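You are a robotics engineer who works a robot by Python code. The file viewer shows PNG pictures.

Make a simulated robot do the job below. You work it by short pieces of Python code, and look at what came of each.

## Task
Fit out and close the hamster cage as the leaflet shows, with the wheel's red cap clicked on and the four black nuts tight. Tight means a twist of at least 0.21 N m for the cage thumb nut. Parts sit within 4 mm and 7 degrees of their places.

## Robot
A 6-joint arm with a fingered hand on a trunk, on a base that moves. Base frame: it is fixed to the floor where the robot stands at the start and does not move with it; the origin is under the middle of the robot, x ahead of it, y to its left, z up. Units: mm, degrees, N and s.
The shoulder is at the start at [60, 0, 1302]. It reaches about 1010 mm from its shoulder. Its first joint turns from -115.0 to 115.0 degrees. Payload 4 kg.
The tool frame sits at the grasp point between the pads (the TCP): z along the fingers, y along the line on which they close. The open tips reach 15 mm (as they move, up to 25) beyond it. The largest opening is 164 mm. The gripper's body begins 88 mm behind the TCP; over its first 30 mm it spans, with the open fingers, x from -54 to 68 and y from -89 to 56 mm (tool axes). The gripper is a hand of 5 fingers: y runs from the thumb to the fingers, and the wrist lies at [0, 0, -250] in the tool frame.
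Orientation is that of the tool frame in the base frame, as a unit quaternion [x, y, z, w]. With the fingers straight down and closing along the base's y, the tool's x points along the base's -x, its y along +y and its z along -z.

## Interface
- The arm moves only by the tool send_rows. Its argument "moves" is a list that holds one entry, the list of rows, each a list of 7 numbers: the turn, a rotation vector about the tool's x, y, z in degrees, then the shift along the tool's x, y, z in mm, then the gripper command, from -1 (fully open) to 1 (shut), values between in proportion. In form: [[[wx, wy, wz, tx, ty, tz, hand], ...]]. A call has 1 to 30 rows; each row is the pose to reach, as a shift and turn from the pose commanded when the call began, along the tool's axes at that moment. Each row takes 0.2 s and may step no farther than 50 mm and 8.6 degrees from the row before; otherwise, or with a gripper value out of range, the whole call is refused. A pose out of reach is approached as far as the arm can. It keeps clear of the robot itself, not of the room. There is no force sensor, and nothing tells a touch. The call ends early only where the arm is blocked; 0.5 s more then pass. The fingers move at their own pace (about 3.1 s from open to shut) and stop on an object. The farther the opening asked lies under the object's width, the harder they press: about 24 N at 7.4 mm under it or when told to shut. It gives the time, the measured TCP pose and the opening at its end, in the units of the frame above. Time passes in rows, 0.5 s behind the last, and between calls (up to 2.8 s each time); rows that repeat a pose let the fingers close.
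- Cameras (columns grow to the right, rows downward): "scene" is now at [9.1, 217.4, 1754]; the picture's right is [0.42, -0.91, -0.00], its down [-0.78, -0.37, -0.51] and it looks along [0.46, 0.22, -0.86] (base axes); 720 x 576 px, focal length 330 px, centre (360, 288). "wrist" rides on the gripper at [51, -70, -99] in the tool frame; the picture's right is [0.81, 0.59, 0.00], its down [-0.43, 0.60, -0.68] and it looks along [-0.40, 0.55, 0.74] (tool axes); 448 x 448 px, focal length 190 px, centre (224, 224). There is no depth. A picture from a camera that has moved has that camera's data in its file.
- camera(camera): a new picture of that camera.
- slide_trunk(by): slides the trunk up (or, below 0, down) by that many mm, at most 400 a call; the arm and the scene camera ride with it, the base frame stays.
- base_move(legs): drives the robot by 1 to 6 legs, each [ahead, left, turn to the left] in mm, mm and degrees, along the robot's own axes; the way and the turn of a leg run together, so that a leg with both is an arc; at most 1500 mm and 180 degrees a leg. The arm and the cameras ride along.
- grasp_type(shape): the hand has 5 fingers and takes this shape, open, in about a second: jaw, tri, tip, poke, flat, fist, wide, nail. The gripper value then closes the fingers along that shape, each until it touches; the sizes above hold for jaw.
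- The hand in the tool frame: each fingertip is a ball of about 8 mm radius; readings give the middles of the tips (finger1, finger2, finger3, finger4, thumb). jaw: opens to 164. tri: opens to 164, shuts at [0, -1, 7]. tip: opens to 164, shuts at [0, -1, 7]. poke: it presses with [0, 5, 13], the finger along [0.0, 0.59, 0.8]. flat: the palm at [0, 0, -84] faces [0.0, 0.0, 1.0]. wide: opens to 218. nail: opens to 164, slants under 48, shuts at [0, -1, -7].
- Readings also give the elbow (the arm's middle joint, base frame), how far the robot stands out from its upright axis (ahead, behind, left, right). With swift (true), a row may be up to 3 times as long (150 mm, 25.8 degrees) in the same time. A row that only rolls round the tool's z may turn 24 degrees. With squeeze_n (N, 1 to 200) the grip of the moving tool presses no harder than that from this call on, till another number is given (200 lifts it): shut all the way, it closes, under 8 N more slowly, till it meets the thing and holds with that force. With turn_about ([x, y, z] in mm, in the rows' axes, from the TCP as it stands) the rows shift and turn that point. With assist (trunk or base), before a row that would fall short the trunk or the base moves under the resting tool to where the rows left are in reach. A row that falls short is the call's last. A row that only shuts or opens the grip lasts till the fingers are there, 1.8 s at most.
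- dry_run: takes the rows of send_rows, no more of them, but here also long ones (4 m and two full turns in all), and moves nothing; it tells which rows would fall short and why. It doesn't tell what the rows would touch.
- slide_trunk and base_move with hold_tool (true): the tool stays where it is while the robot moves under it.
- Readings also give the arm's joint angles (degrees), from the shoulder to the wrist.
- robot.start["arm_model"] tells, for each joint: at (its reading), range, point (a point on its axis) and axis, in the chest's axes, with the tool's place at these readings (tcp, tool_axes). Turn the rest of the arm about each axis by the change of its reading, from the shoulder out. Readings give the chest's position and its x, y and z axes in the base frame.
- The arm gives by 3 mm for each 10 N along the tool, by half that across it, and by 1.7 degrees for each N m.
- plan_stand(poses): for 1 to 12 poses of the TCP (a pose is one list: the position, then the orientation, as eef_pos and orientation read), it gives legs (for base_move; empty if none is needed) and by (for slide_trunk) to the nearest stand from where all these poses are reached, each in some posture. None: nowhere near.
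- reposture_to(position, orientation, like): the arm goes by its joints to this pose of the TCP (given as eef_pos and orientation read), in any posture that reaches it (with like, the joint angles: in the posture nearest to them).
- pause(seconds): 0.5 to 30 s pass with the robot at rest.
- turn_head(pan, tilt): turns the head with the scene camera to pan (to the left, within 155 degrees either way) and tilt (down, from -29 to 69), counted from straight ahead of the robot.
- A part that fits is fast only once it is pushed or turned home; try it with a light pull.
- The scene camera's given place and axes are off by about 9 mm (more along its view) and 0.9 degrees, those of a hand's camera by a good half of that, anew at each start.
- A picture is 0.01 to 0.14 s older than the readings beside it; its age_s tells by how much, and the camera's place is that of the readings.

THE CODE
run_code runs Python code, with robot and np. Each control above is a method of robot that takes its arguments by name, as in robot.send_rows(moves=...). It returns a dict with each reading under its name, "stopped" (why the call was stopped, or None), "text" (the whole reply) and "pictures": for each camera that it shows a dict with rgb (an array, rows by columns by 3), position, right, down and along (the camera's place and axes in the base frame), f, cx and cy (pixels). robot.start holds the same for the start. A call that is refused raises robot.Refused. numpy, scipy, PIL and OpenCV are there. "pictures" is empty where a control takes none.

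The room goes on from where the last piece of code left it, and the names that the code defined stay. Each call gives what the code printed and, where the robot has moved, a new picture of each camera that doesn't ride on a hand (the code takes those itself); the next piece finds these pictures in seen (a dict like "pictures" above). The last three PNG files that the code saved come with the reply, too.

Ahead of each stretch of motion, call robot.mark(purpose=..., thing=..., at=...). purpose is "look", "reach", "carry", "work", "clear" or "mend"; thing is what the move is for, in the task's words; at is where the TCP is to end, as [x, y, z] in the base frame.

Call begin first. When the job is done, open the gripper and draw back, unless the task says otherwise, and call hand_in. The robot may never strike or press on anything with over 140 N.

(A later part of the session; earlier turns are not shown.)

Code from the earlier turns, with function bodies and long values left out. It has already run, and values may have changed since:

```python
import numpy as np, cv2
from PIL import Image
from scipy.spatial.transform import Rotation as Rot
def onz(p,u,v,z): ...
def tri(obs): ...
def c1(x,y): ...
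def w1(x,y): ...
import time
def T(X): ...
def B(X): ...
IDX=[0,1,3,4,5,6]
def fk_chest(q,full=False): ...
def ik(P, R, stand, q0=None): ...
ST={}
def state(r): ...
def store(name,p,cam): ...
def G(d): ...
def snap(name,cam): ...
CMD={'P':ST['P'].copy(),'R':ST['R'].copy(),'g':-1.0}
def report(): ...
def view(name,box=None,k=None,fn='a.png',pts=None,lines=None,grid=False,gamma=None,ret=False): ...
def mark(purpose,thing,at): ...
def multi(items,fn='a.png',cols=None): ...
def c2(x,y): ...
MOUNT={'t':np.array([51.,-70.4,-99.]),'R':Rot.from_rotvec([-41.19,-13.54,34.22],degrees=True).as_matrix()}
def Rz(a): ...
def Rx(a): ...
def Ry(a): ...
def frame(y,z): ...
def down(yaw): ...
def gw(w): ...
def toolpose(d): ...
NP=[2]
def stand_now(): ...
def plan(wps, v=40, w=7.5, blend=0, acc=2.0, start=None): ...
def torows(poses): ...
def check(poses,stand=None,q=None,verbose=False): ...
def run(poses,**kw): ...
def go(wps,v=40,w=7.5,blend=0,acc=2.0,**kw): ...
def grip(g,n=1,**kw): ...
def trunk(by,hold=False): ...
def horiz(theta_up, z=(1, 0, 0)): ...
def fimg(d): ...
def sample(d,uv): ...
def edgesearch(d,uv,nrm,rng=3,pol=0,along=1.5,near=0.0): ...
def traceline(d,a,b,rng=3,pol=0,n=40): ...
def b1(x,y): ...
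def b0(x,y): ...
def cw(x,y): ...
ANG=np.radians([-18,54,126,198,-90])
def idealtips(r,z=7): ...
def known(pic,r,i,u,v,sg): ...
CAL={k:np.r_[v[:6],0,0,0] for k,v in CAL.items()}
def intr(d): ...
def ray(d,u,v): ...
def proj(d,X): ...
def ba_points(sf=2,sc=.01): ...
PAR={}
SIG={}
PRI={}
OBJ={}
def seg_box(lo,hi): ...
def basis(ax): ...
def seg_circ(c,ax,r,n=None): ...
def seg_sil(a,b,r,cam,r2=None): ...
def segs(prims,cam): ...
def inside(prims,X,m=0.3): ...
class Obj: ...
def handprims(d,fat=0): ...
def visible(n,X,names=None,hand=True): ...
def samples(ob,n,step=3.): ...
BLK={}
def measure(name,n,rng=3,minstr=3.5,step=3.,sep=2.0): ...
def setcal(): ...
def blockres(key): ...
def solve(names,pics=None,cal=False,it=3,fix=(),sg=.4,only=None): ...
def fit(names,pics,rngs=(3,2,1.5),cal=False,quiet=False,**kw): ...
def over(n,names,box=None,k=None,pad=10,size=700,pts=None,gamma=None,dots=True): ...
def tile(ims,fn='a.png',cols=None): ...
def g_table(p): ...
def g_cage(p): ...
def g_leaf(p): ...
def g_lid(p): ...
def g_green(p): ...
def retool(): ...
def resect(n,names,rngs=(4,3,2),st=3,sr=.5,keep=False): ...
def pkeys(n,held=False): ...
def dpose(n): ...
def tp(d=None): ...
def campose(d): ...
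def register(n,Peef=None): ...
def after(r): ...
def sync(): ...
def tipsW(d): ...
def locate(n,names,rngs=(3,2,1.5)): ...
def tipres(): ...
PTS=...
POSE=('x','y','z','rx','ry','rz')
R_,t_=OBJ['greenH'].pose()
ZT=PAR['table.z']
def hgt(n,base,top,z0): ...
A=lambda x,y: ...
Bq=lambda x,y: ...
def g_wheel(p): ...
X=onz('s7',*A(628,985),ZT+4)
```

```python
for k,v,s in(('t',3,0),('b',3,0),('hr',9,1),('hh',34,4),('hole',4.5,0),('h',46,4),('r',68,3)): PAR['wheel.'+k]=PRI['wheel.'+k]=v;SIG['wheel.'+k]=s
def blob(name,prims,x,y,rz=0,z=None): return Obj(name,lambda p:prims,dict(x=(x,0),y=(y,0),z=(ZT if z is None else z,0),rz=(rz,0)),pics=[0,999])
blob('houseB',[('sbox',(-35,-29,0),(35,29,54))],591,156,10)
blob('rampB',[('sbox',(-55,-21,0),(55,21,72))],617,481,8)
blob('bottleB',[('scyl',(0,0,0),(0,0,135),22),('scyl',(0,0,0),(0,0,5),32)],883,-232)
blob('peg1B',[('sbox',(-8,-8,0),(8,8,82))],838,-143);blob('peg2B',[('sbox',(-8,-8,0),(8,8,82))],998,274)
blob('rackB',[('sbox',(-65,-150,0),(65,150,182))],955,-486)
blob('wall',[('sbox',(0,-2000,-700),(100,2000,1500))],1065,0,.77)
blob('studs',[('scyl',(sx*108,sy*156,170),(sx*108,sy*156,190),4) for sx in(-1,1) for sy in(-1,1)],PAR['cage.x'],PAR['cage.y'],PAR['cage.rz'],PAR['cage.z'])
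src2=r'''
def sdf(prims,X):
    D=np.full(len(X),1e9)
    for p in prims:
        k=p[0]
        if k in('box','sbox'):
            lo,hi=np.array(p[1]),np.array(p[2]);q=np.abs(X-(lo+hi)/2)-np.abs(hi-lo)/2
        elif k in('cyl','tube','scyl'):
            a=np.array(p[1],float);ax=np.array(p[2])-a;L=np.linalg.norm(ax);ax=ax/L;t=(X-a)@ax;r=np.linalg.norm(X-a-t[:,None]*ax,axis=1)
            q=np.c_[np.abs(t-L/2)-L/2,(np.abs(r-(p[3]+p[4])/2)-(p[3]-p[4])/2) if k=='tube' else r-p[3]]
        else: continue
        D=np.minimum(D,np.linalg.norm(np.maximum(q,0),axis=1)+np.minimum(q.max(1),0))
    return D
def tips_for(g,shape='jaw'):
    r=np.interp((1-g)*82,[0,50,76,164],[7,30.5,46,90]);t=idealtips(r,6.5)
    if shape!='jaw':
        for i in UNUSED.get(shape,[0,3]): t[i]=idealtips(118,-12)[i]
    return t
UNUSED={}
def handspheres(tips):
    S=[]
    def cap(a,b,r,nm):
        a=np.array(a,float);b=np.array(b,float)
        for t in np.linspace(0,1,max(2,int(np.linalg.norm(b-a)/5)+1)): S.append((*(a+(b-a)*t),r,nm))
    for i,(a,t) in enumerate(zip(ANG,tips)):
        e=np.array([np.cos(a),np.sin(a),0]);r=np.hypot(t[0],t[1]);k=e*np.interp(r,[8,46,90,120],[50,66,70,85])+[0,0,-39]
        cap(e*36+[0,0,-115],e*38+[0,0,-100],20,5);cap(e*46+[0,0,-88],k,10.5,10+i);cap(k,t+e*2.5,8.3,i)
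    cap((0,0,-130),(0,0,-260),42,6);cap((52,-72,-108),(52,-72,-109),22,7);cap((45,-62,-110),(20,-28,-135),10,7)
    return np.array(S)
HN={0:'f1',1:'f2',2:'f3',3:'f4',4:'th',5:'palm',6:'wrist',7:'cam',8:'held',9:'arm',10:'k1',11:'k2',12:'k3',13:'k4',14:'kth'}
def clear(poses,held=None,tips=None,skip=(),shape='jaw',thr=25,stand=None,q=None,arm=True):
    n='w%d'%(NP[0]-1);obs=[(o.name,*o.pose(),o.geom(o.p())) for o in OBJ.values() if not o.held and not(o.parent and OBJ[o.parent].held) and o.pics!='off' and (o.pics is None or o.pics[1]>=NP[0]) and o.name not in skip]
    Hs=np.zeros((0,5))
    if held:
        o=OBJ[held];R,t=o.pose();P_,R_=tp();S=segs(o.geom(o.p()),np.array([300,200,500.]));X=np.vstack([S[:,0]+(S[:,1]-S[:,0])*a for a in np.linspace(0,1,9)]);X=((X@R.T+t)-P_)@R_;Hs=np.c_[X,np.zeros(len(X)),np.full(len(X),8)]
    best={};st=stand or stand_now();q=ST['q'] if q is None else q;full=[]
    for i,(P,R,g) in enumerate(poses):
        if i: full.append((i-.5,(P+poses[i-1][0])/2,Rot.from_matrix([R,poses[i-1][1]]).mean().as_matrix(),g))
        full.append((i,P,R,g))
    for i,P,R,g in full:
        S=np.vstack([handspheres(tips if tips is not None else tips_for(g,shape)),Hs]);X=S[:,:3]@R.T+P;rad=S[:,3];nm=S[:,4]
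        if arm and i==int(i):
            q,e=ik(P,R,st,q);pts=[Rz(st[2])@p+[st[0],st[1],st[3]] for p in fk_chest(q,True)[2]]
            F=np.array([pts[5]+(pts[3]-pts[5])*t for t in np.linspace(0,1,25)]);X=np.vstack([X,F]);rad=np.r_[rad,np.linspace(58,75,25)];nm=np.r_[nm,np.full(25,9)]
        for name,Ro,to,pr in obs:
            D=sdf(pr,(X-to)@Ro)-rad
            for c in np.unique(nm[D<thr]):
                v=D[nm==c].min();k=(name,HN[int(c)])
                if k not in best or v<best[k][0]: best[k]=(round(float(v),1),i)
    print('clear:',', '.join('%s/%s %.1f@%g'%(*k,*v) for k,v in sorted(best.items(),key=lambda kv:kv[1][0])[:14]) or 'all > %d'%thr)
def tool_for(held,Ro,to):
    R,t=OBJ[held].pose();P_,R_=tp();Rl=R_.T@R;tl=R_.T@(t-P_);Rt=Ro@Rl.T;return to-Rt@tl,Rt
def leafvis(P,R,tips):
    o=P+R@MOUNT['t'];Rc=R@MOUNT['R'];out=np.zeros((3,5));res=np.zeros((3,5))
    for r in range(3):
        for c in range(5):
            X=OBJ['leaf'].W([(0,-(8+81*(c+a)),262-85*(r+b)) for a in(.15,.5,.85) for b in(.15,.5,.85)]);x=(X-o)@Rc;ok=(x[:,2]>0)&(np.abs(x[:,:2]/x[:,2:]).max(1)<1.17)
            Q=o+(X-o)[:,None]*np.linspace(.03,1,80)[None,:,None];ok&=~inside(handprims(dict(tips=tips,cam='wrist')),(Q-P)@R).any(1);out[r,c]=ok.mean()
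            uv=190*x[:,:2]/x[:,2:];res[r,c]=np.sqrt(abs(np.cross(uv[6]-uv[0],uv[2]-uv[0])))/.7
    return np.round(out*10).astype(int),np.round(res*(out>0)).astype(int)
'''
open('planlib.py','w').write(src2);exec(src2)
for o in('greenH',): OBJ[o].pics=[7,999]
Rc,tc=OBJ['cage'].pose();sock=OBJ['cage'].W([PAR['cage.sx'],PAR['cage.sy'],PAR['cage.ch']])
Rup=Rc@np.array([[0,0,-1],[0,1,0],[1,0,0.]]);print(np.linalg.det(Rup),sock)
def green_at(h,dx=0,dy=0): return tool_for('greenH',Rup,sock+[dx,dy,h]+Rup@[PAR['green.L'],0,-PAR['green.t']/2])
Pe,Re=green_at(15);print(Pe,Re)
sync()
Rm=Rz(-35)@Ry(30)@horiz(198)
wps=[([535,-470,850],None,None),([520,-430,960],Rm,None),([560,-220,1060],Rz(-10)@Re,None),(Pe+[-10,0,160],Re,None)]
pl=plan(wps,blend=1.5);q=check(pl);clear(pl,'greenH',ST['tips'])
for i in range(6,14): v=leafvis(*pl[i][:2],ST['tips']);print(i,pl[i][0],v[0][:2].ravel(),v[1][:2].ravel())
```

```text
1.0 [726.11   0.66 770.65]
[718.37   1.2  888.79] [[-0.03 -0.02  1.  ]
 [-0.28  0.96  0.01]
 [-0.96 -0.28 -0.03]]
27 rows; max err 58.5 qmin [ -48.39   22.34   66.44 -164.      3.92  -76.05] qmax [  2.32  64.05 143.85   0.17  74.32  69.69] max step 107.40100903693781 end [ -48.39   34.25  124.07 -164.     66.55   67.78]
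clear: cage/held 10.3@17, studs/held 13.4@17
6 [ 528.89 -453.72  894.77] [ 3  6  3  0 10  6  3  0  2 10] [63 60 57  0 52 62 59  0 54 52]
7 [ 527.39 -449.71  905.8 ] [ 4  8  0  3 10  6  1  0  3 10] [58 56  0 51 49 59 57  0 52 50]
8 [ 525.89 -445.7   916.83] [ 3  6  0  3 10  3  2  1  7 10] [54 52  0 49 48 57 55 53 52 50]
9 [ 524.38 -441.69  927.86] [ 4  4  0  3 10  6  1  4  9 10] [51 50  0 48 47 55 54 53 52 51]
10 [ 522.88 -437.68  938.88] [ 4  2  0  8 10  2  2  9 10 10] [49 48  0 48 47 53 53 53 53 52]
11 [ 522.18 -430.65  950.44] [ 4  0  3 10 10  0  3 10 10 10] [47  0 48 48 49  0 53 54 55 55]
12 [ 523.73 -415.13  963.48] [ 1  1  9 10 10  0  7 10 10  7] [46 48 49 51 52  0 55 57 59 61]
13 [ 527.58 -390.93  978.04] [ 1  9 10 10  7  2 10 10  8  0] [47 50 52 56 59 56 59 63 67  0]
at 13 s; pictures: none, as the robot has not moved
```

```python
src3=r'''
def fkT(q,st=None):
    st=st or stand_now();p,r=fk_chest(q);u,_,vt=np.linalg.svd(r);return Rz(st[2])@p+[st[0],st[1],st[3]],Rz(st[2])@u@vt
def q7(x): q=np.zeros(7);q[IDX]=x;return q
def jdense(a,b,qa,qb_guess,n=12,st=None):
    # waypoints from pose a (joints near qa) to pose b (joints near qb_guess), straight in joint space
    st=st or stand_now();qa,e1=ik(a[0],a[1],st,qa);qb,e2=ik(b[0],b[1],st,qb_guess)
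    if max(e1,e2)>1: print('IK miss',e1,e2,qa,qb)
    out=[]
    for t in np.arange(1,n+1)/n:
        P,R=fkT(qa+(qb-qa)*t,st);g=None if len(b)<3 or b[2] is None else a[2]+(b[2]-a[2])*t;out.append((P,R,g))
    out[-1]=(np.array(b[0],float),b[1],out[-1][2]);return out,qb
'''
open('planlib.py','a').write(src3);exec(src3)
st=stand_now()
A1=(np.array([535,-470,860.]),CMD['R'])
M=(np.array([560,-370,1010.]),Rz(-33)@Ry(35)@horiz(198)@Rz(12))
E=(Pe+[-10,0,160],Re)
w1_,qm=jdense(A1,M,ST['q'],q7([-5,30,110,0,-10,-90]));print(qm)
w2_,qe=jdense(M,E,qm,q7([-45,34,124,6,-66,-105]));print(qe)
pl=plan([A1]+w1_+w2_,w=8.2,blend=1.2);q=check(pl);clear(pl,'greenH',ST['tips'])
for i in range(8,16): v=leafvis(*pl[i][:2],ST['tips']);print(i,pl[i][0],v[0][:2].ravel(),v[1][:2].ravel())
print(robot.dry_run(moves=[torows(pl)])['text'])
```

```text
[ -5.99  19.28   0.   127.88  -0.01 -22.09 -96.  ]
[ -44.08   34.37    0.    124.77    4.87  -67.25 -107.87]
23 rows; max err 0.0 qmin [ -44.08   20.63   66.35   -0.7   -67.25 -107.87] qmax [  2.28  64.08 127.58   4.87  50.33 -72.32] max step 9.313609099118606 end [ -44.08   34.37  124.77    4.87  -67.25 -107.87]
clear: all > 25
8 [ 572.64 -410.36  956.79] [ 3  2  2 10 10  2  7 10 10 10] [58 56 55 54 53 64 63 61 60 59]
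9 [ 568.79 -392.77  980.34] [ 3  2  8 10 10  3 10 10 10  9] [55 55 54 54 54 63 63 62 62 61]
10 [ 570.96 -371.76  999.3 ] [ 2  9 10 10 10  8 10 10  8  1] [55 56 57 57 58 66 66 67 68 69]
11 [ 583.71 -346.85 1010.76] [ 6 10 10  9  1 10 10  7  0  0] [59 62 64 66 68 73 76 79  0  0]
12 [ 606.46 -318.23 1014.99] [10 10  7  1  0 10  7  0  0  0] [69 74 79 85  0 88 96  0  0  0]
13 [ 629.08 -287.35 1018.08] [10  7  0  0  0  7  0  0  0  0] [ 83  94   0   0   0 115   0   0   0   0]
14 [ 649.09 -254.75 1021.4 ] [8 0 0 0 0 1 0 0 0 0] [107   0   0   0   0 165   0   0   0   0]
15 [ 666.35 -220.63 1024.94] [1 0 0 0 0 0 0 0 0 0] [152   0   0   0   0   0   0   0   0   0]
every row is in reach
fingertips at the last pose, as now bent (base frame): [[559.0, 436.0, 1033.0], [540.0, 460.0, 1034.0], [541.0, 461.0, 1050.0], [551.0, 449.0, 1061.0], [560.0, 438.0, 1051.0]]
at 13 s; pictures: scene
```

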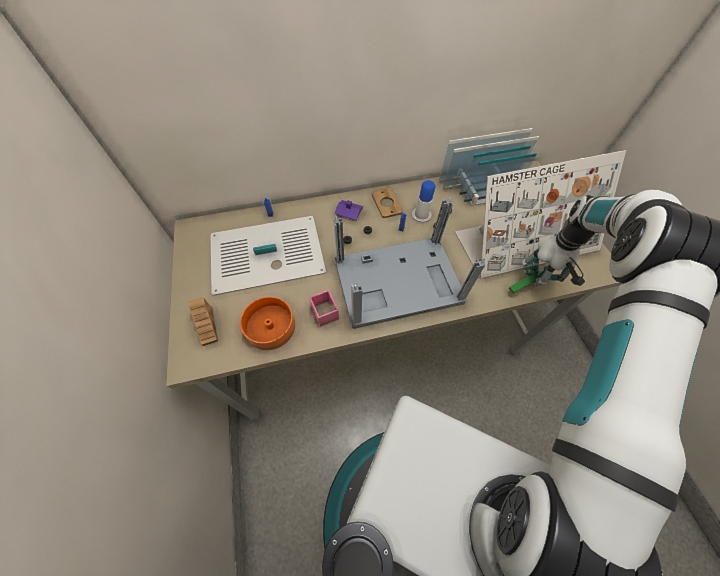

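```python
mark('carry','green wheel stand',Pe-[0,0,40])
n=run(plan([A1]+w1_,w=8.2,blend=1.2))
def rectify(n,k=4,box=(0,0,420,300)):
    xs=np.arange(box[0]*k,box[2]*k)/k;ys=np.arange(box[1]*k,box[3]*k)/k;U,V=np.meshgrid(xs,ys)
    X=OBJ['leaf'].W(np.stack([0*U,-U,300-V],-1));uv=proj(n,X).astype(np.float32)-.5
    return cv2.remap(G(n)['rgb'],uv[...,0],uv[...,1],cv2.INTER_CUBIC)
im=rectify('w%d'%n,4).astype(np.float32);im=np.clip(im+1.2*(im-cv2.GaussianBlur(im,(0,0),5)),0,255).astype(np.uint8)
Image.fromarray(im).save('a.png');print(ST['tips'])
```

```text
pic 8 t 15.6 stopped None P [ 556.99 -370.22 1010.61] err [-3.01 -0.22  0.61] rot err [-0.11  0.07  0.16] w 25.0 q [ -5.7  18.8   0.  128.5  -0.9 -22.5 -95.5] chest [   1.67    0.32 1150.6 ]
[[ 17.5 -11.1   4.5]
 [  8.8  18.4   4.1]
 [ -6.9  14.2   4.9]
 [-13.3  -4.3   4. ]
 [  0.1 -14.7   5.5]]
at 16 s; pictures: scene, a.png
```

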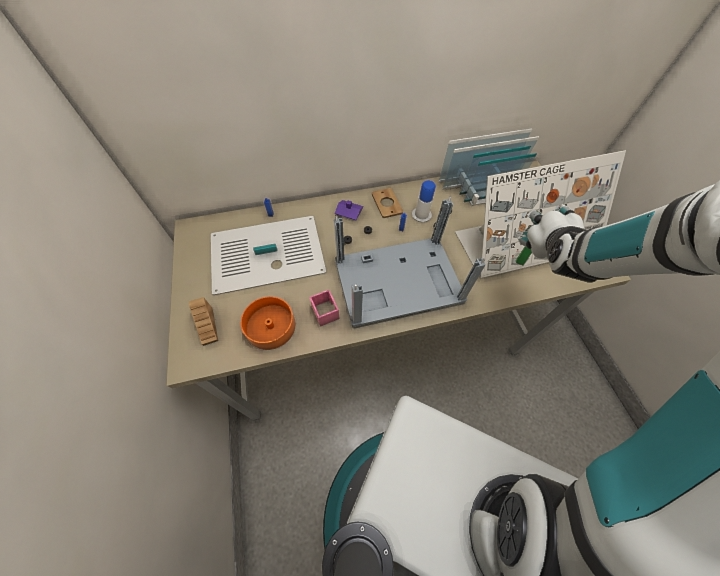

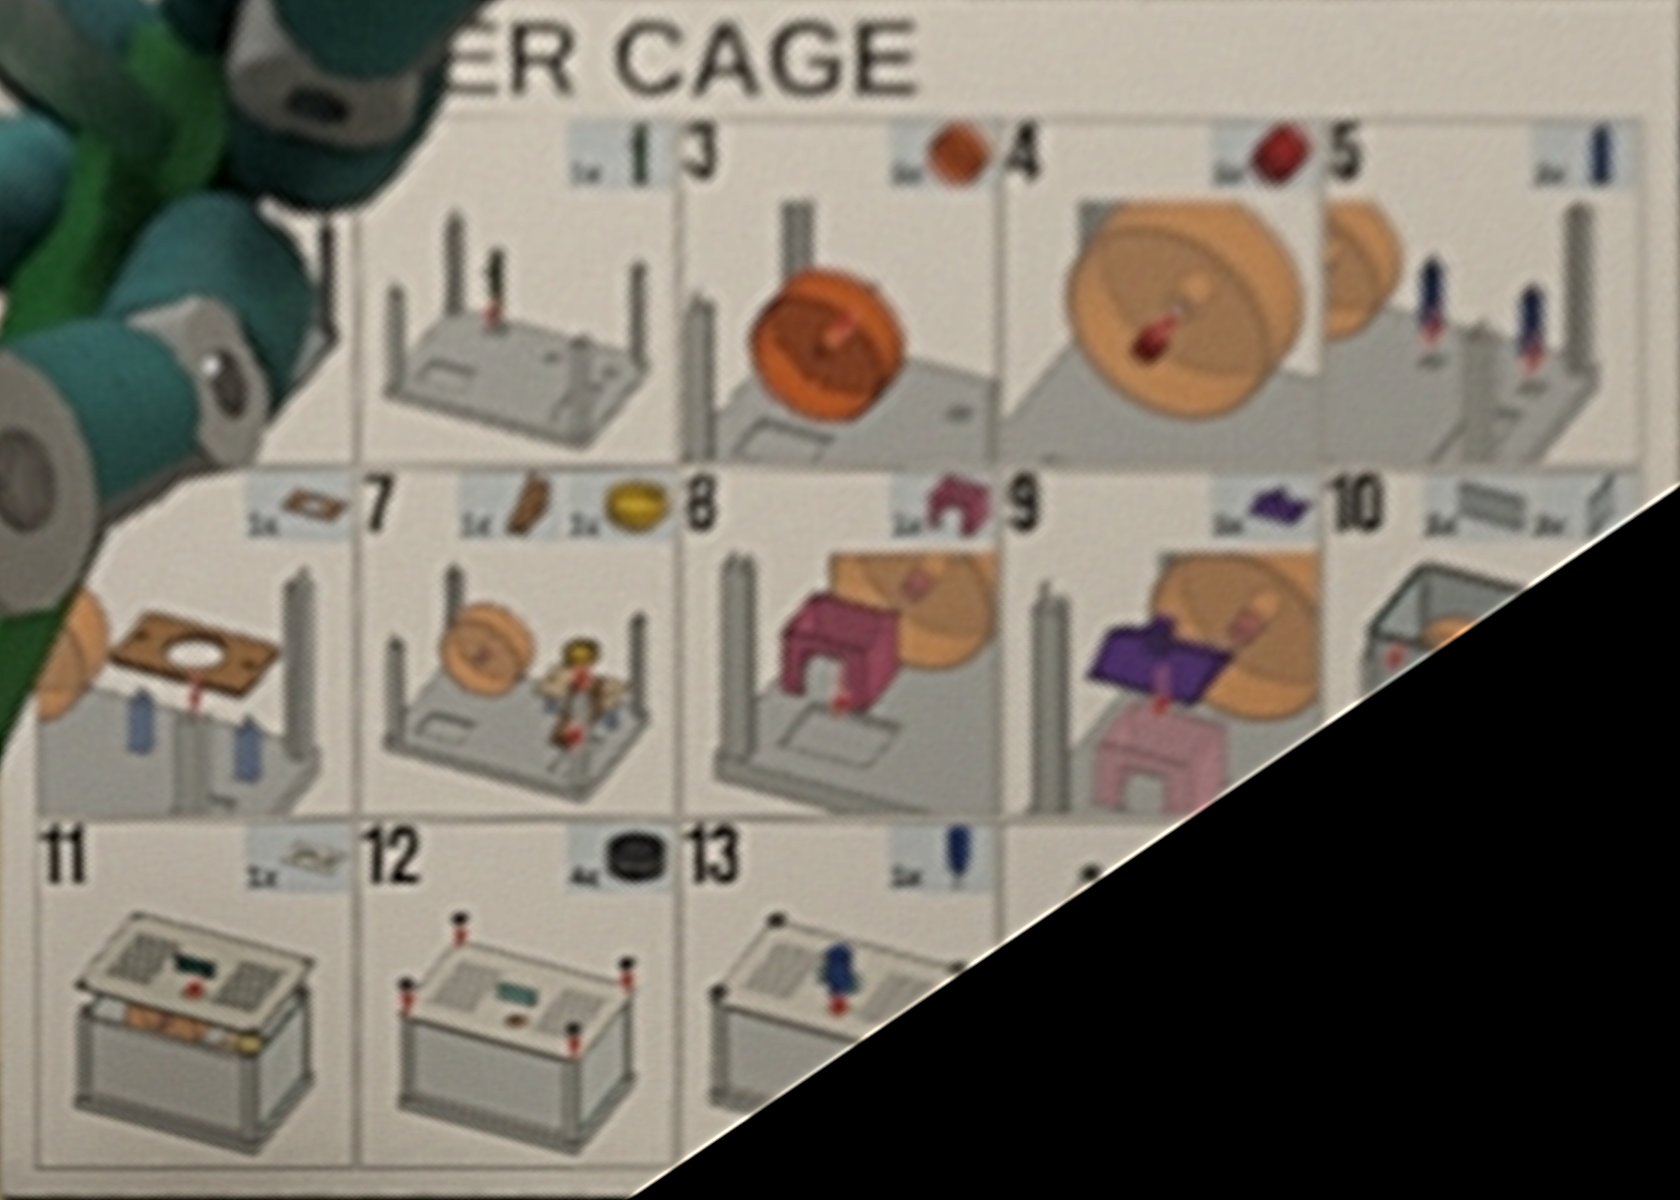

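```python
sync();w2_,qe=jdense((CMD['P'],CMD['R']),E,ST['q'],q7([-45,34,124,6,-66,-105]))
pl=plan(w2_,w=8.2,blend=1.2);clear(pl,'greenH',ST['tips']);n=run(pl)
n=trunk(-150)
tile([over('w%d'%n,['greenH','cage'],(0,0,448,448),2.5)],'a.png',1)
tile([over('w%d'%(n-1),['greenH','cage'],(0,0,448,448),2.5)],'b.png',1)
```

```text
clear: all > 25
pic 9 t 18.7 stopped None P [ 707.58    3.41 1048.22] err [-0.79  2.21 -0.57] rot err [ 0.18  0.18 -0.03] w 25.5 q [ -44.4   34.     0.   125.2    5.2  -67.5 -107.8] chest [   1.82    0.97 1151.6 ]
pic 10 t 21.1 stopped None P [706.54   3.04 898.9 ] err [-1.83  1.84  0.1 ] rot err [0.16 0.14 0.03] w 25.4 q [ -44.2   34.1    0.   125.1    5.   -67.5 -107.7] chest [   2.93    1.87 1001.9 ]
a.png [(1120, 1120)]
b.png [(1120, 1120)]
at 21 s; pictures: scene, a.png, b.png
```

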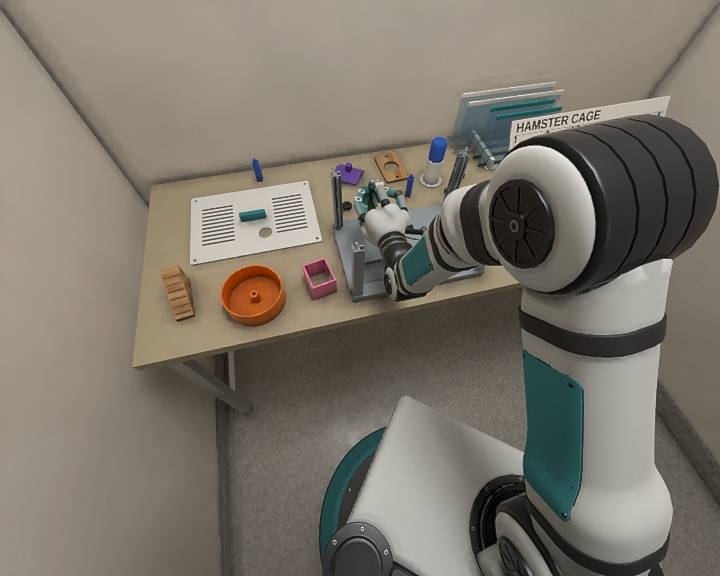

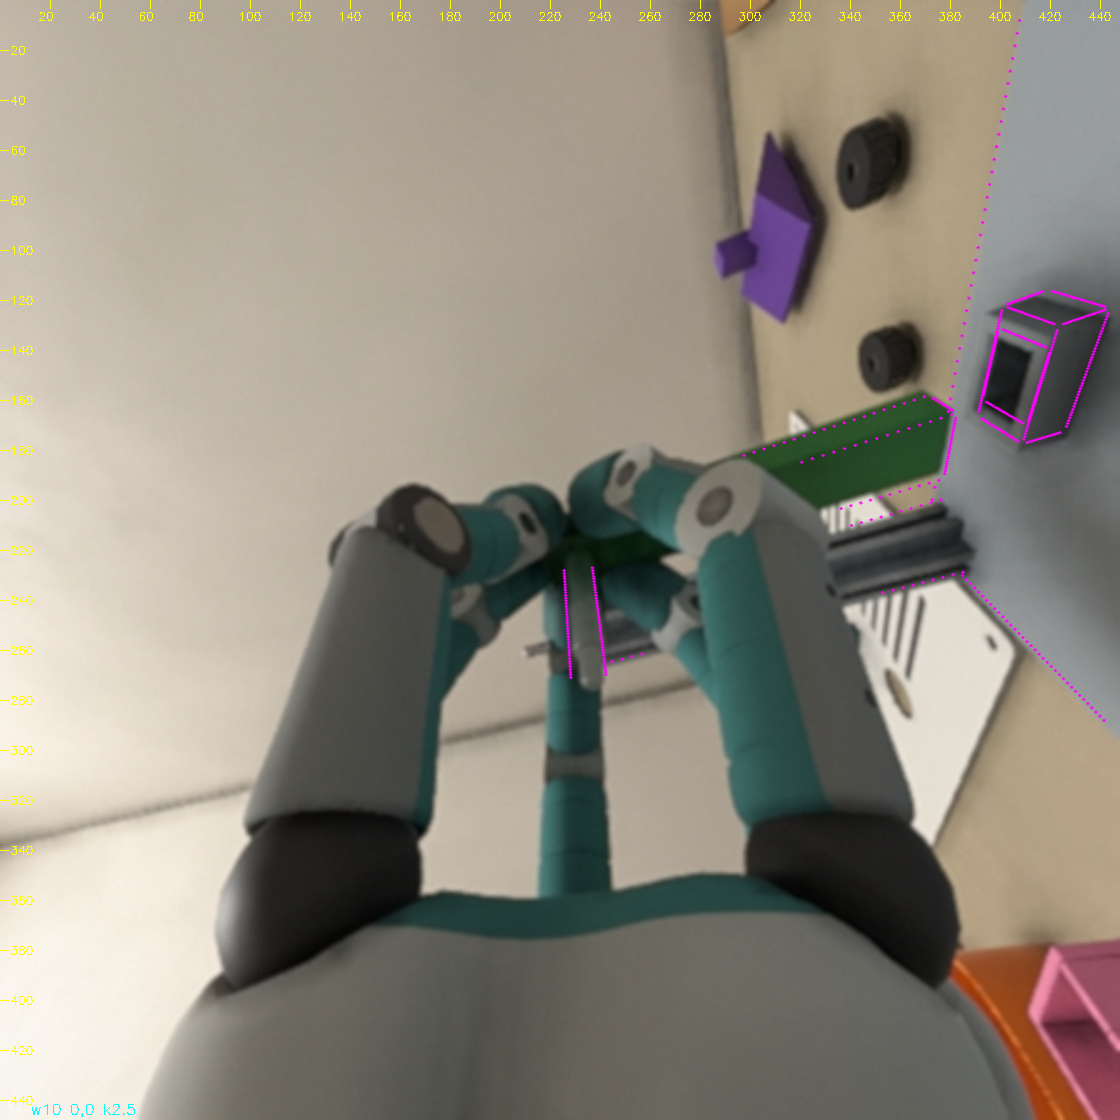

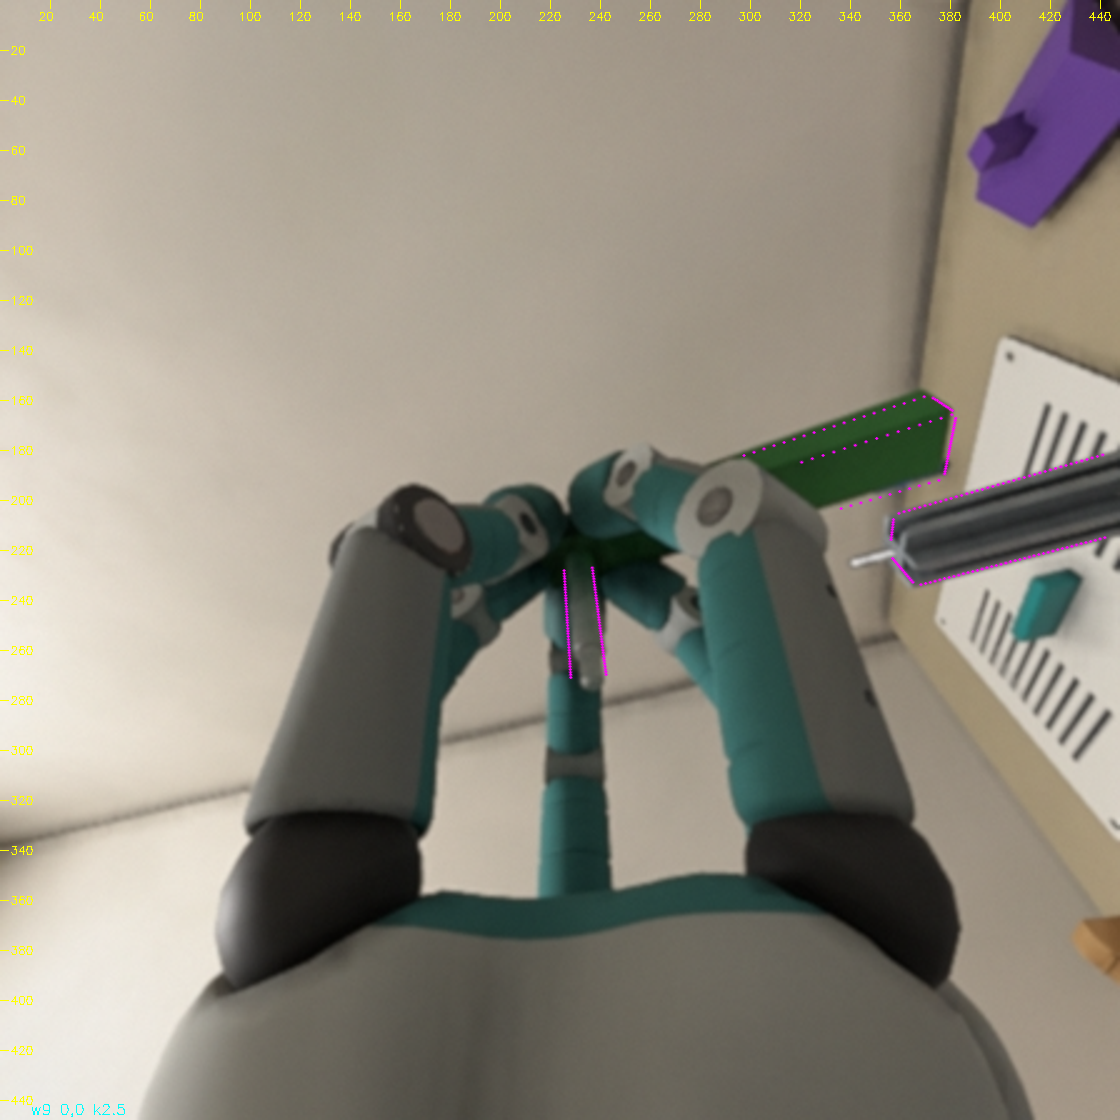

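```python
for k,v,s in(('ca',11,1),('cb',16,1),('sa',5.8,.7),('sb',10.7,.7),('sx',84.5,3)): PAR['cage.'+k]=PRI['cage.'+k]=v;SIG['cage.'+k]=s
pics=['s0','s1','s4','s10','w0','w1','w2','w3','w4','w8','w9','w10']
t0=time.time();sd=fit(['table','cage','leaf','lid','green'],pics,(3,2,1.5),cal=True,quiet=True,pp=pics);print(time.time()-t0)
for a in('table','leaf','green','cage','lid'): OBJ[a].show(sd)
print(CAL,PAR['tipr'],PAR['tipz'],[round(sd['wrist%d'%i],2) for i in range(6)])
for n in pics: print(n,np.array([PAR[k] for k in pkeys(n)]))
sd=fit(['greenH'],['w9','w10'],(3,2,1.5),only=POSE)
tile([over('w10',['greenH','cage'],(320,100,448,230),8)],'a.png',1)
```

```text
25.150309324264526
table {'x': '481.07+-0.50', 'z': '740.09+-0.56', 'rz': '0.90+-0.05', 'y0': '-775.70+-0.66', 'y1': '580.73+-1.40', 't': '27.85+-0.44'}
leaf {'x': '596.40+-0.57', 'y': '-322.52+-0.39', 'z': '745.36+-0.58', 'ry': '30.00+-0.08', 'rz': '2.23+-0.07', 'w': '420.45+-0.64', 'h': '300.88+-0.41'}
green {'x': '556.31+-0.58', 'y': '-492.15+-0.40', 'z': '740.09+-0.56', 'rz': '-77.00+-0.12', 'L': '110.96+-0.29', 'w': '19.54+-0.16', 't': '10.77+-0.18', 'e': '11.52+-0.19', 'pr': '4.07+-0.07'}
cage {'x': '642.43+-0.59', 'y': '-75.22+-0.55', 'z': '761.22+-0.54', 'rz': '0.84+-0.05', 'zt': '740.09+-0.56', 'a': '119.05+-0.19', 'b': '168.91+-0.26', 'po_x': '113.13+-0.20', 'pi_x': '91.98+-0.16', 'po_y': '163.31+-0.24', 'pi_y': '141.77+-0.22', 'h': '169.65+-0.27', 'px': '57.74+-0.28', 'p1y': '-31.24+-0.37', 'p2y': '-128.93+-0.33', 'ph': '8.16+-0.16', 'r0': '-92.25+-0.42', 'r1': '17.87+-0.23', 'ry0': '-136.57+-0.27', 'ry1': '-94.50+-0.25', 'h0': '-86.63+-0.33', 'h1': '-24.71+-0.33', 'hy0': '57.82+-0.33', 'hy1': '135.01+-8.00', 'sx': '83.92+-0.25', 'sy': '74.77+-0.25', 'ca': '9.51+-0.11', 'cb': '16.39+-0.12', 'ch': '11.64+-0.15',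 'sa': '5.73+-0.09', 'sb': '10.06+-0.12'}
lid {'x': '836.68+-0.91', 'y': '301.08+-1.02', 'z': '744.07+-0.60', 'rz': '0.84+-0.09', 'a': '119.59+-0.26', 'b': '169.63+-0.30'}
{'scene': array([-3.16,  1.81, 23.81,  0.34,  0.08, -1.02,  0.  ,  0.  ,  0.  ]), 'wrist': array([-1.34, -5.52, -8.56,  0.38, -0.18,  0.69,  0.  ,  0.  ,  0.  ])} 3.054839718705008 -0.9251981962936966 [np.float64(0.31), np.float64(0.34), np.float64(0.51), np.float64(0.04), np.float64(0.04), np.float64(0.04)]
s0 [ 0.14 -0.35  0.29 -0.03 -0.03  0.01]
s1 [ 0.25 -0.12  0.34 -0.03 -0.01  0.02]
s4 [ 0.27 -0.33  0.33 -0.02 -0.02  0.01]
s10 [ 0.41  0.03  0.   -0.04 -0.01  0.03]
w0 [ 0.07  0.1  -0.02  0.04 -0.   -0.05]
w1 [ 0.16 -0.39  0.92  0.01 -0.05 -0.04]
w2 [ 0.42  0.43 -0.66  0.04  0.05 -0.01]
w3 [-0.95 -0.12  0.13  0.03  0.02  0.01]
w4 [-0.07  0.   -0.35 -0.06 -0.01  0.09]
w8 [-0.46  0.11 -0.79 -0.02 -0.03  0.04]
w9 [-0.5   0.33  0.48 -0.05  0.03 -0.02]
w10 [ 0.76 -0.04 -0.28  0.06 -0.04 -0.06]
greenH {'x': '-7.72+-0.19', 'y': '-1.96+-0.53', 'z': '14.25+-0.71', 'rx': '1.22+-0.57', 'ry': '-1.77+-0.47', 'rz': '-2.75+-0.35', 'L': np.float64(110.96), 'w': np.float64(19.54), 't': np.float64(10.77), 'e': np.float64(11.52), 'pr': np.float64(4.07)}
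greenH     {'w9': (83, 0.23), 'w10': (82, 0.14)}
a.png [(1024, 1040)]
at 21 s; pictures: a.png
```

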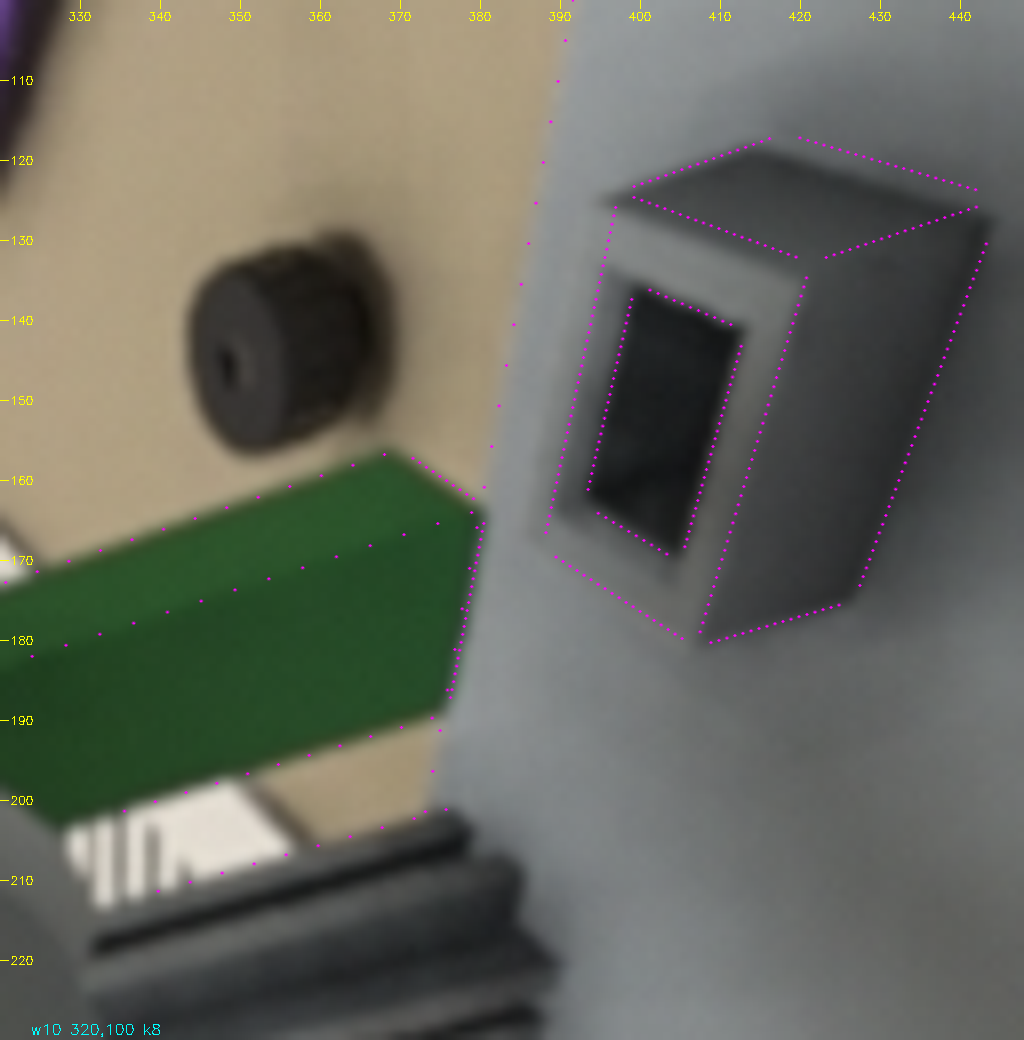

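```python
def g_cage(p):
    o=[('sbox',(-p.a,-p.b,p.zt-p.z),(p.a,p.b,0))]
    for z in (0,p.zt-p.z):
        for s in(-1,1): o+=[('line',(s*p.a,-p.b+12,z),(s*p.a,p.b-12,z)),('line',(-p.a+12,s*p.b,z),(p.a-12,s*p.b,z))]
    for sx in(-1,1):
        for sy in(-1,1):
            xs=sorted([sx*p.po_x,sx*p.pi_x]);ys=sorted([sy*p.po_y,sy*p.pi_y])
            o+=[('sbox',(xs[0],ys[0],0),(xs[1],ys[1],p.h))]
            for x,y in[(p.po_x,p.po_y),(p.pi_x,p.po_y),(p.po_x,p.pi_y)]: o+=[('line',(sx*x,sy*y,0),(sx*x,sy*y,p.h))]
            o+=[('line',(sx*p.pi_x,sy*p.po_y,p.h),(sx*p.po_x,sy*p.po_y,p.h),(sx*p.po_x,sy*p.pi_y,p.h))]
    for y in(p.p1y,p.p2y): o+=[('rect',p.px-p.ph,y-p.ph,p.px+p.ph,y+p.ph,0)]
    o+=[('rect',p.r0,p.ry0,p.r1,p.ry1,0),('rect',p.h0,p.hy0,p.h1,p.hy1,0)]
    o+=[('box',(p.sx-p.ca,p.sy-p.cb,0),(p.sx+p.ca,p.sy+p.cb,p.ch)),('rect',p.sx-p.sa,p.sy-p.sb,p.sx+p.sa,p.sy+p.sb,p.ch-2)][:1]
    return o
OBJ['cage'].geom=g_cage
for k in list(BLK):
    if k[0]=='cage': del BLK[k]
for (x,y),(a,b,c) in zip([(598,202),(807,279),(697,645),(524,537),(757,144),(999,215),(852,603)],[(1,-1,1),(-1,-1,1),(-1,1,1),(1,1,1),(1,-1,0),(-1,-1,0),(-1,1,0)]):
    PTS.append(('cage',lambda p,a=a,b=b,c=c:np.array([p.sx+a*p.ca,p.sy+b*p.cb,c*p.ch]),'w10',320+x/8,100+y/8,.3))
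solve(['cage'],['w10'],only=('sx','sy','ca','cb','ch'))
sd=fit(['cage'],['s0','s1','s4','w10'],(1.5,1),only=('sx','sy','ca','cb','ch'),quiet=True);print([(k,round(PAR[k],2),round(v,2)) for k,v in sd.items()])
Rc,tc=OBJ['cage'].pose();sock=OBJ['cage'].W([PAR['cage.sx'],PAR['cage.sy'],PAR['cage.ch']]);Rup=Rc@np.array([[0,0,-1],[0,1,0],[1,0,0.]])
print(sock,OBJ['greenH'].W([-PAR['green.L'],0,PAR['green.t']/2]))
Pe,Re=green_at(4);sync();print(Pe,np.degrees(Rot.from_matrix(Re@CMD['R'].T).as_rotvec()))
pl=plan([(Pe,Re,None)],v=10,acc=1.5);clear(pl,'greenH',ST['tips']);n=run(pl)
locate(n,['cage','lid']);fit(['greenH'],['w%d'%n],(2,1.5),only=POSE);print(OBJ['greenH'].W([-PAR['green.L'],0,PAR['green.t']/2])-sock)
tile([over('w%d'%n,['greenH','cage'],(320,120,448,230),8)],'a.png',1)
```

```text
[('cage.sx', np.float64(85.14), np.float64(0.09)), ('cage.sy', np.float64(75.5), np.float64(0.07)), ('cage.ca', np.float64(10.73), np.float64(0.07)), ('cage.cb', np.float64(15.76), np.float64(0.06)), ('cage.ch', np.float64(11.58), np.float64(0.08))]
[726.45   1.53 772.8 ] [716.68   2.47 795.12]
[717.31   1.01 880.33] [0.48 0.13 1.12]
clear: cage/held 4.0@3, cage/wrist 22.4@0
pic 11 t 22.4 stopped None P [716.49   1.48 880.69] err [-0.82  0.47  0.36] rot err [-0.09 -0.06 -0.02] w 24.9 q [ -43.3   37.7    0.   122.5    2.9  -68.5 -106.5] chest [   3.01    1.81 1001.9 ]
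w11 dp [ 0.95  0.47 -0.96  0.07 -0.03 -0.06] sd [0.19 0.16 0.16] {'cage': (154, 0.18), 'lid': (32, 0.22)} tool [717.44   1.94 879.73]
greenH {'x': '-7.67+-0.28', 'y': '-1.83+-0.77', 'z': '14.38+-0.99', 'rx': '2.61+-1.03', 'ry': '-0.48+-0.75', 'rz': '-3.31+-0.53', 'L': np.float64(110.96), 'w': np.float64(19.54), 't': np.float64(10.77), 'e': np.float64(11.52), 'pr': np.float64(4.07)}
greenH     {'w11': (74, 0.14)}
[-1.09  0.    3.41]
a.png [(1024, 880)]
at 22 s; pictures: scene, a.png
```

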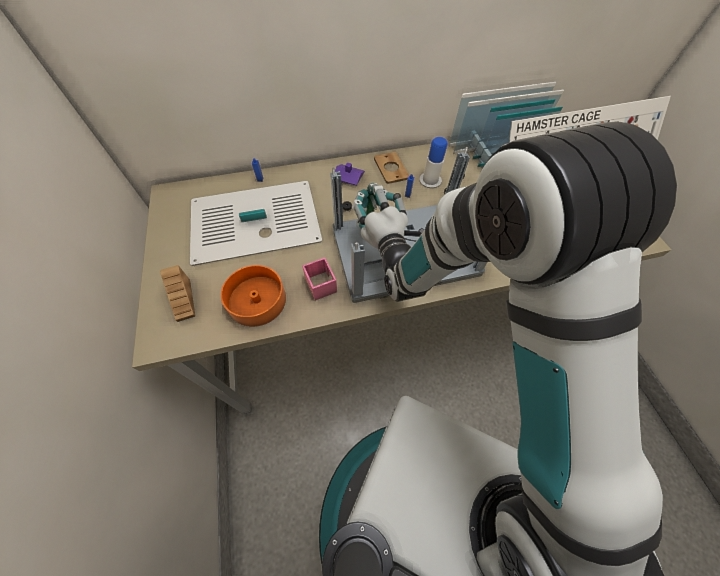

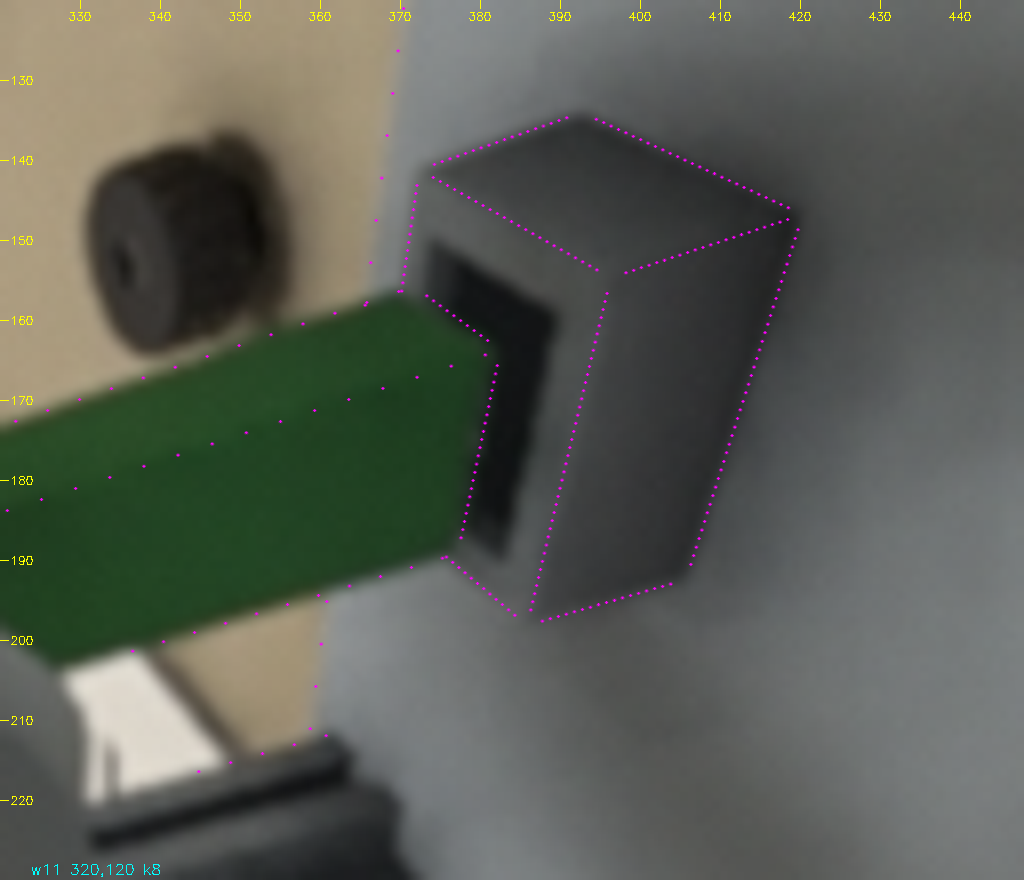

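```python
sync();P0=CMD['P'].copy()
n=go([(P0+[0.6,0,-16],None,None)],v=5,acc=1)
locate(n,['cage','lid']);print(ST['tips'],tp()[0]-CMD['P'])
tile([over('w%d'%n,['greenH','cage'],(290,120,448,250),6)],'a.png',1)
```

```text
pic 12 t 23.9 stopped None P [718.8    0.92 864.19] err [ 0.76 -1.03  0.46] rot err [-0.    0.03 -0.02] w 25.4 q [ -43.2   40.3    0.   121.5    2.8  -70.  -106.3] chest [   3.01    1.81 1001.9 ]
w12 dp [-0.16 -0.02 -0.59  0.01 -0.03  0.  ] sd [0.21 0.2  0.15] {'cage': (143, 0.17), 'lid': (10, 0.22)} tool [718.64   0.89 863.6 ]
[[ 17.5 -11.1   4.5]
 [  9.7  17.7   4.1]
 [ -6.4  12.8   4.7]
 [-12.7  -4.6   4.8]
 [  0.4 -16.7   4.9]] [ 0.6  -1.05 -0.13]
a.png [(948, 780)]
at 24 s; pictures: scene, a.png
```

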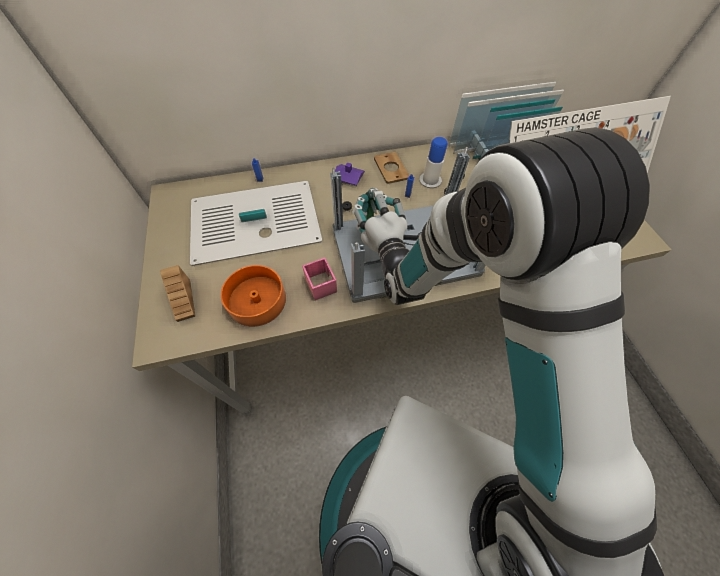

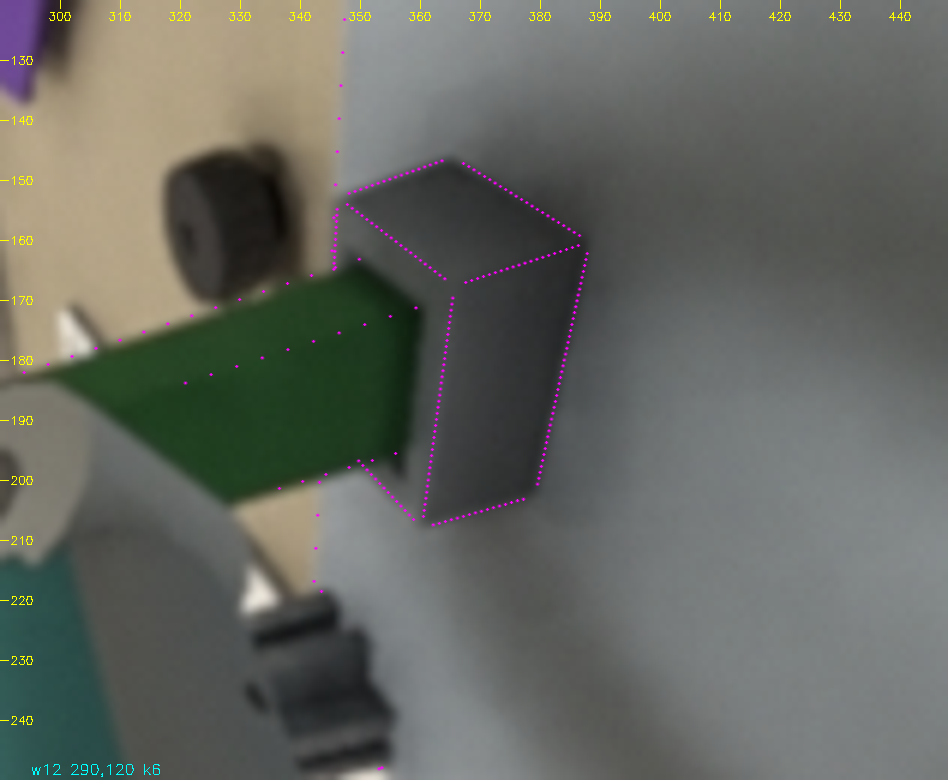

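```python
mark('work','green wheel stand',CMD['P']-[0,0,14])
P0=CMD['P'].copy()
n=go([(P0+[0,0,-13],None,None)],v=4,acc=1)
locate(n,['cage','lid']);print(ST['tips'],tp()[0]-CMD['P'])
```

```text
pic 13 t 25.4 stopped None P [718.18   0.49 853.01] err [ 0.14 -1.45  2.28] rot err [-0.02 -0.07 -0.07] w 25.1 q [ -43.2   42.2    0.   120.9    2.8  -71.2 -106.3] chest [   3.15    1.82 1001.9 ]
w13 dp [ 0.07  0.4  -1.69  0.    0.01  0.01] sd [0.22 0.21 0.13] {'cage': (122, 0.21), 'lid': (5, 0.12)} tool [718.25   0.89 851.32]
[[ 17.5 -11.1   4.5]
 [  9.7  17.7   4.1]
 [ -6.4  12.8   4.7]
 [-12.7  -4.6   4.8]
 [  0.4 -16.7   4.9]] [ 0.21 -1.05  0.59]
at 25 s; pictures: scene
```

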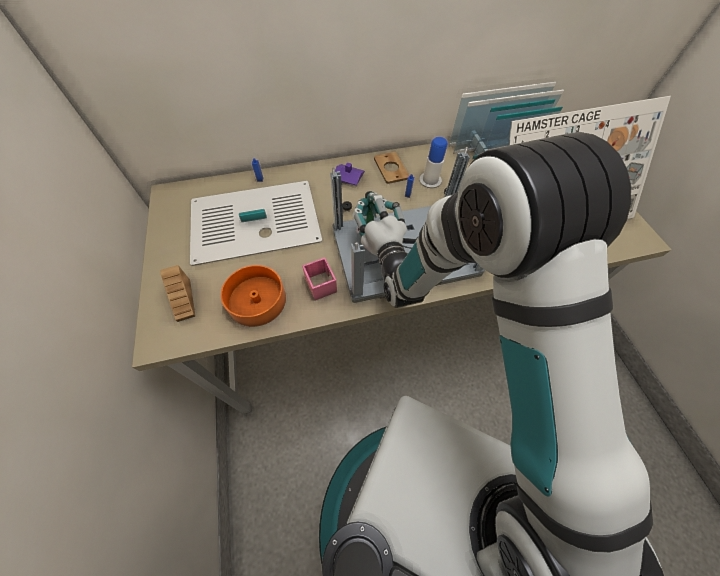

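```python
P0=CMD['P'].copy()
n=go([(P0+[0,0,-4],None,None)],v=3,acc=1)
locate(n,['cage']);print(ST['tips'],tp()[0]-CMD['P'])
tile([over('w%d'%n,['greenH','cage'],(180,130,400,290),5)],'a.png',1)
```

```text
pic 14 t 26.5 stopped None P [718.4    1.46 848.08] err [ 0.36 -0.48  1.34] rot err [-0.04 -0.11 -0.09] w 25.1 q [ -43.3   43.     0.   120.6    2.8  -71.9 -106.3] chest [   2.87    1.79 1001.9 ]
w14 dp [-0.14  0.1  -0.96 -0.03 -0.03  0.02] sd [0.23 0.21 0.13] {'cage': (110, 0.24)} tool [718.26   1.56 847.12]
[[ 17.5 -11.1   4.5]
 [  9.7  17.7   4.1]
 [ -6.4  12.8   4.7]
 [-12.9  -3.4   4.7]
 [  0.4 -16.7   4.9]] [ 0.22 -0.38  0.38]
a.png [(1100, 800)]
at 27 s; pictures: scene, a.png
```

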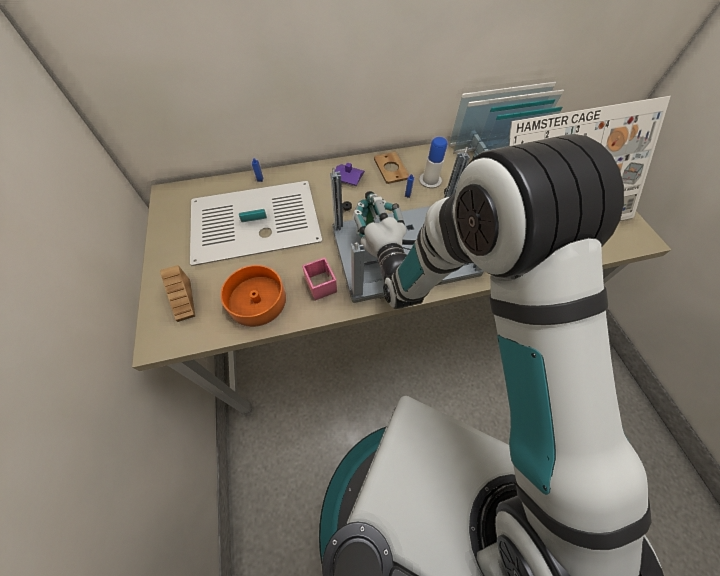

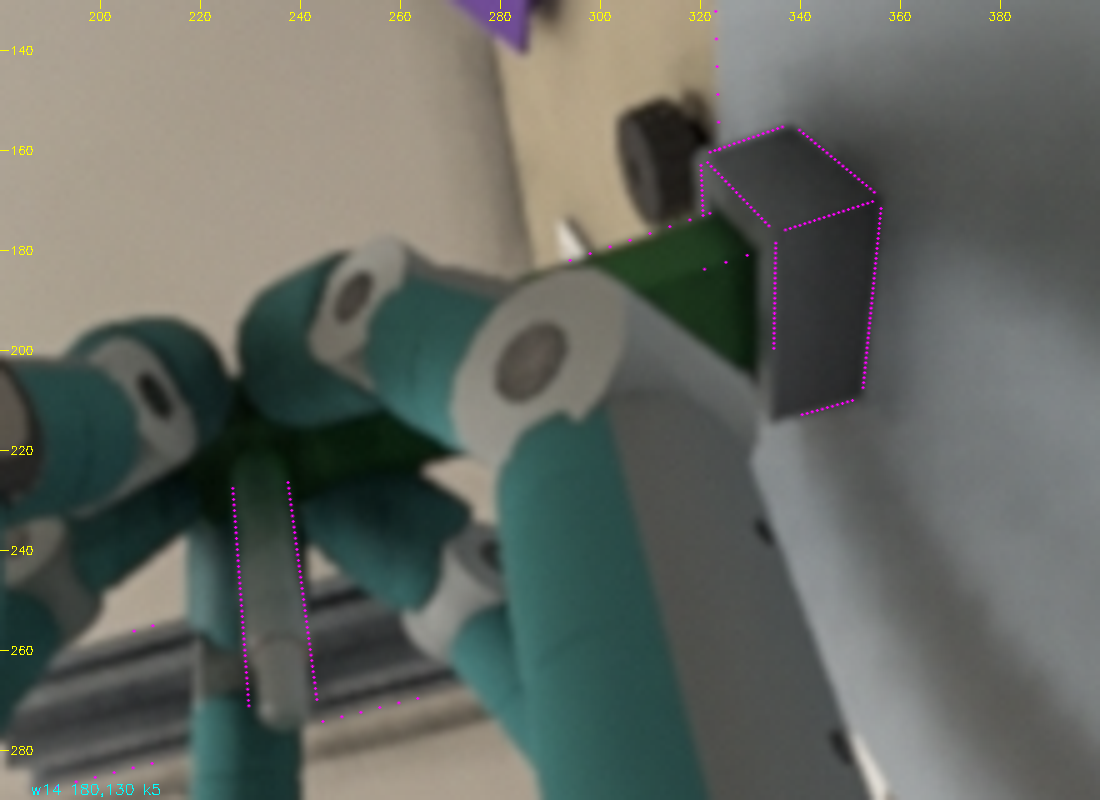

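```python
P0=CMD['P'].copy()
n=go([(P0+[0,0,-4.5],None,None)],v=3,acc=1)
locate(n,['cage']);print(ST['tips'],tp()[0]-CMD['P'])
```

```text
pic 15 t 27.6 stopped None P [717.48   1.13 847.25] err [-0.56 -0.81  5.02] rot err [-0.08 -0.4  -0.09] w 25.3 q [ -43.2   43.3    0.   120.5    2.8  -72.4 -106.3] chest [   2.29    1.88 1002.  ]
w15 dp [ 0.14 -0.05 -0.47 -0.04 -0.05  0.03] sd [0.25 0.23 0.14] {'cage': (88, 0.24)} tool [717.62   1.08 846.79]
[[ 17.5 -11.1   4.5]
 [  8.6  18.3   3.9]
 [ -8.   13.3   4.6]
 [-12.9  -3.4   4.7]
 [  0.  -14.5   5. ]] [-0.42 -0.86  4.55]
at 28 s; pictures: scene
```

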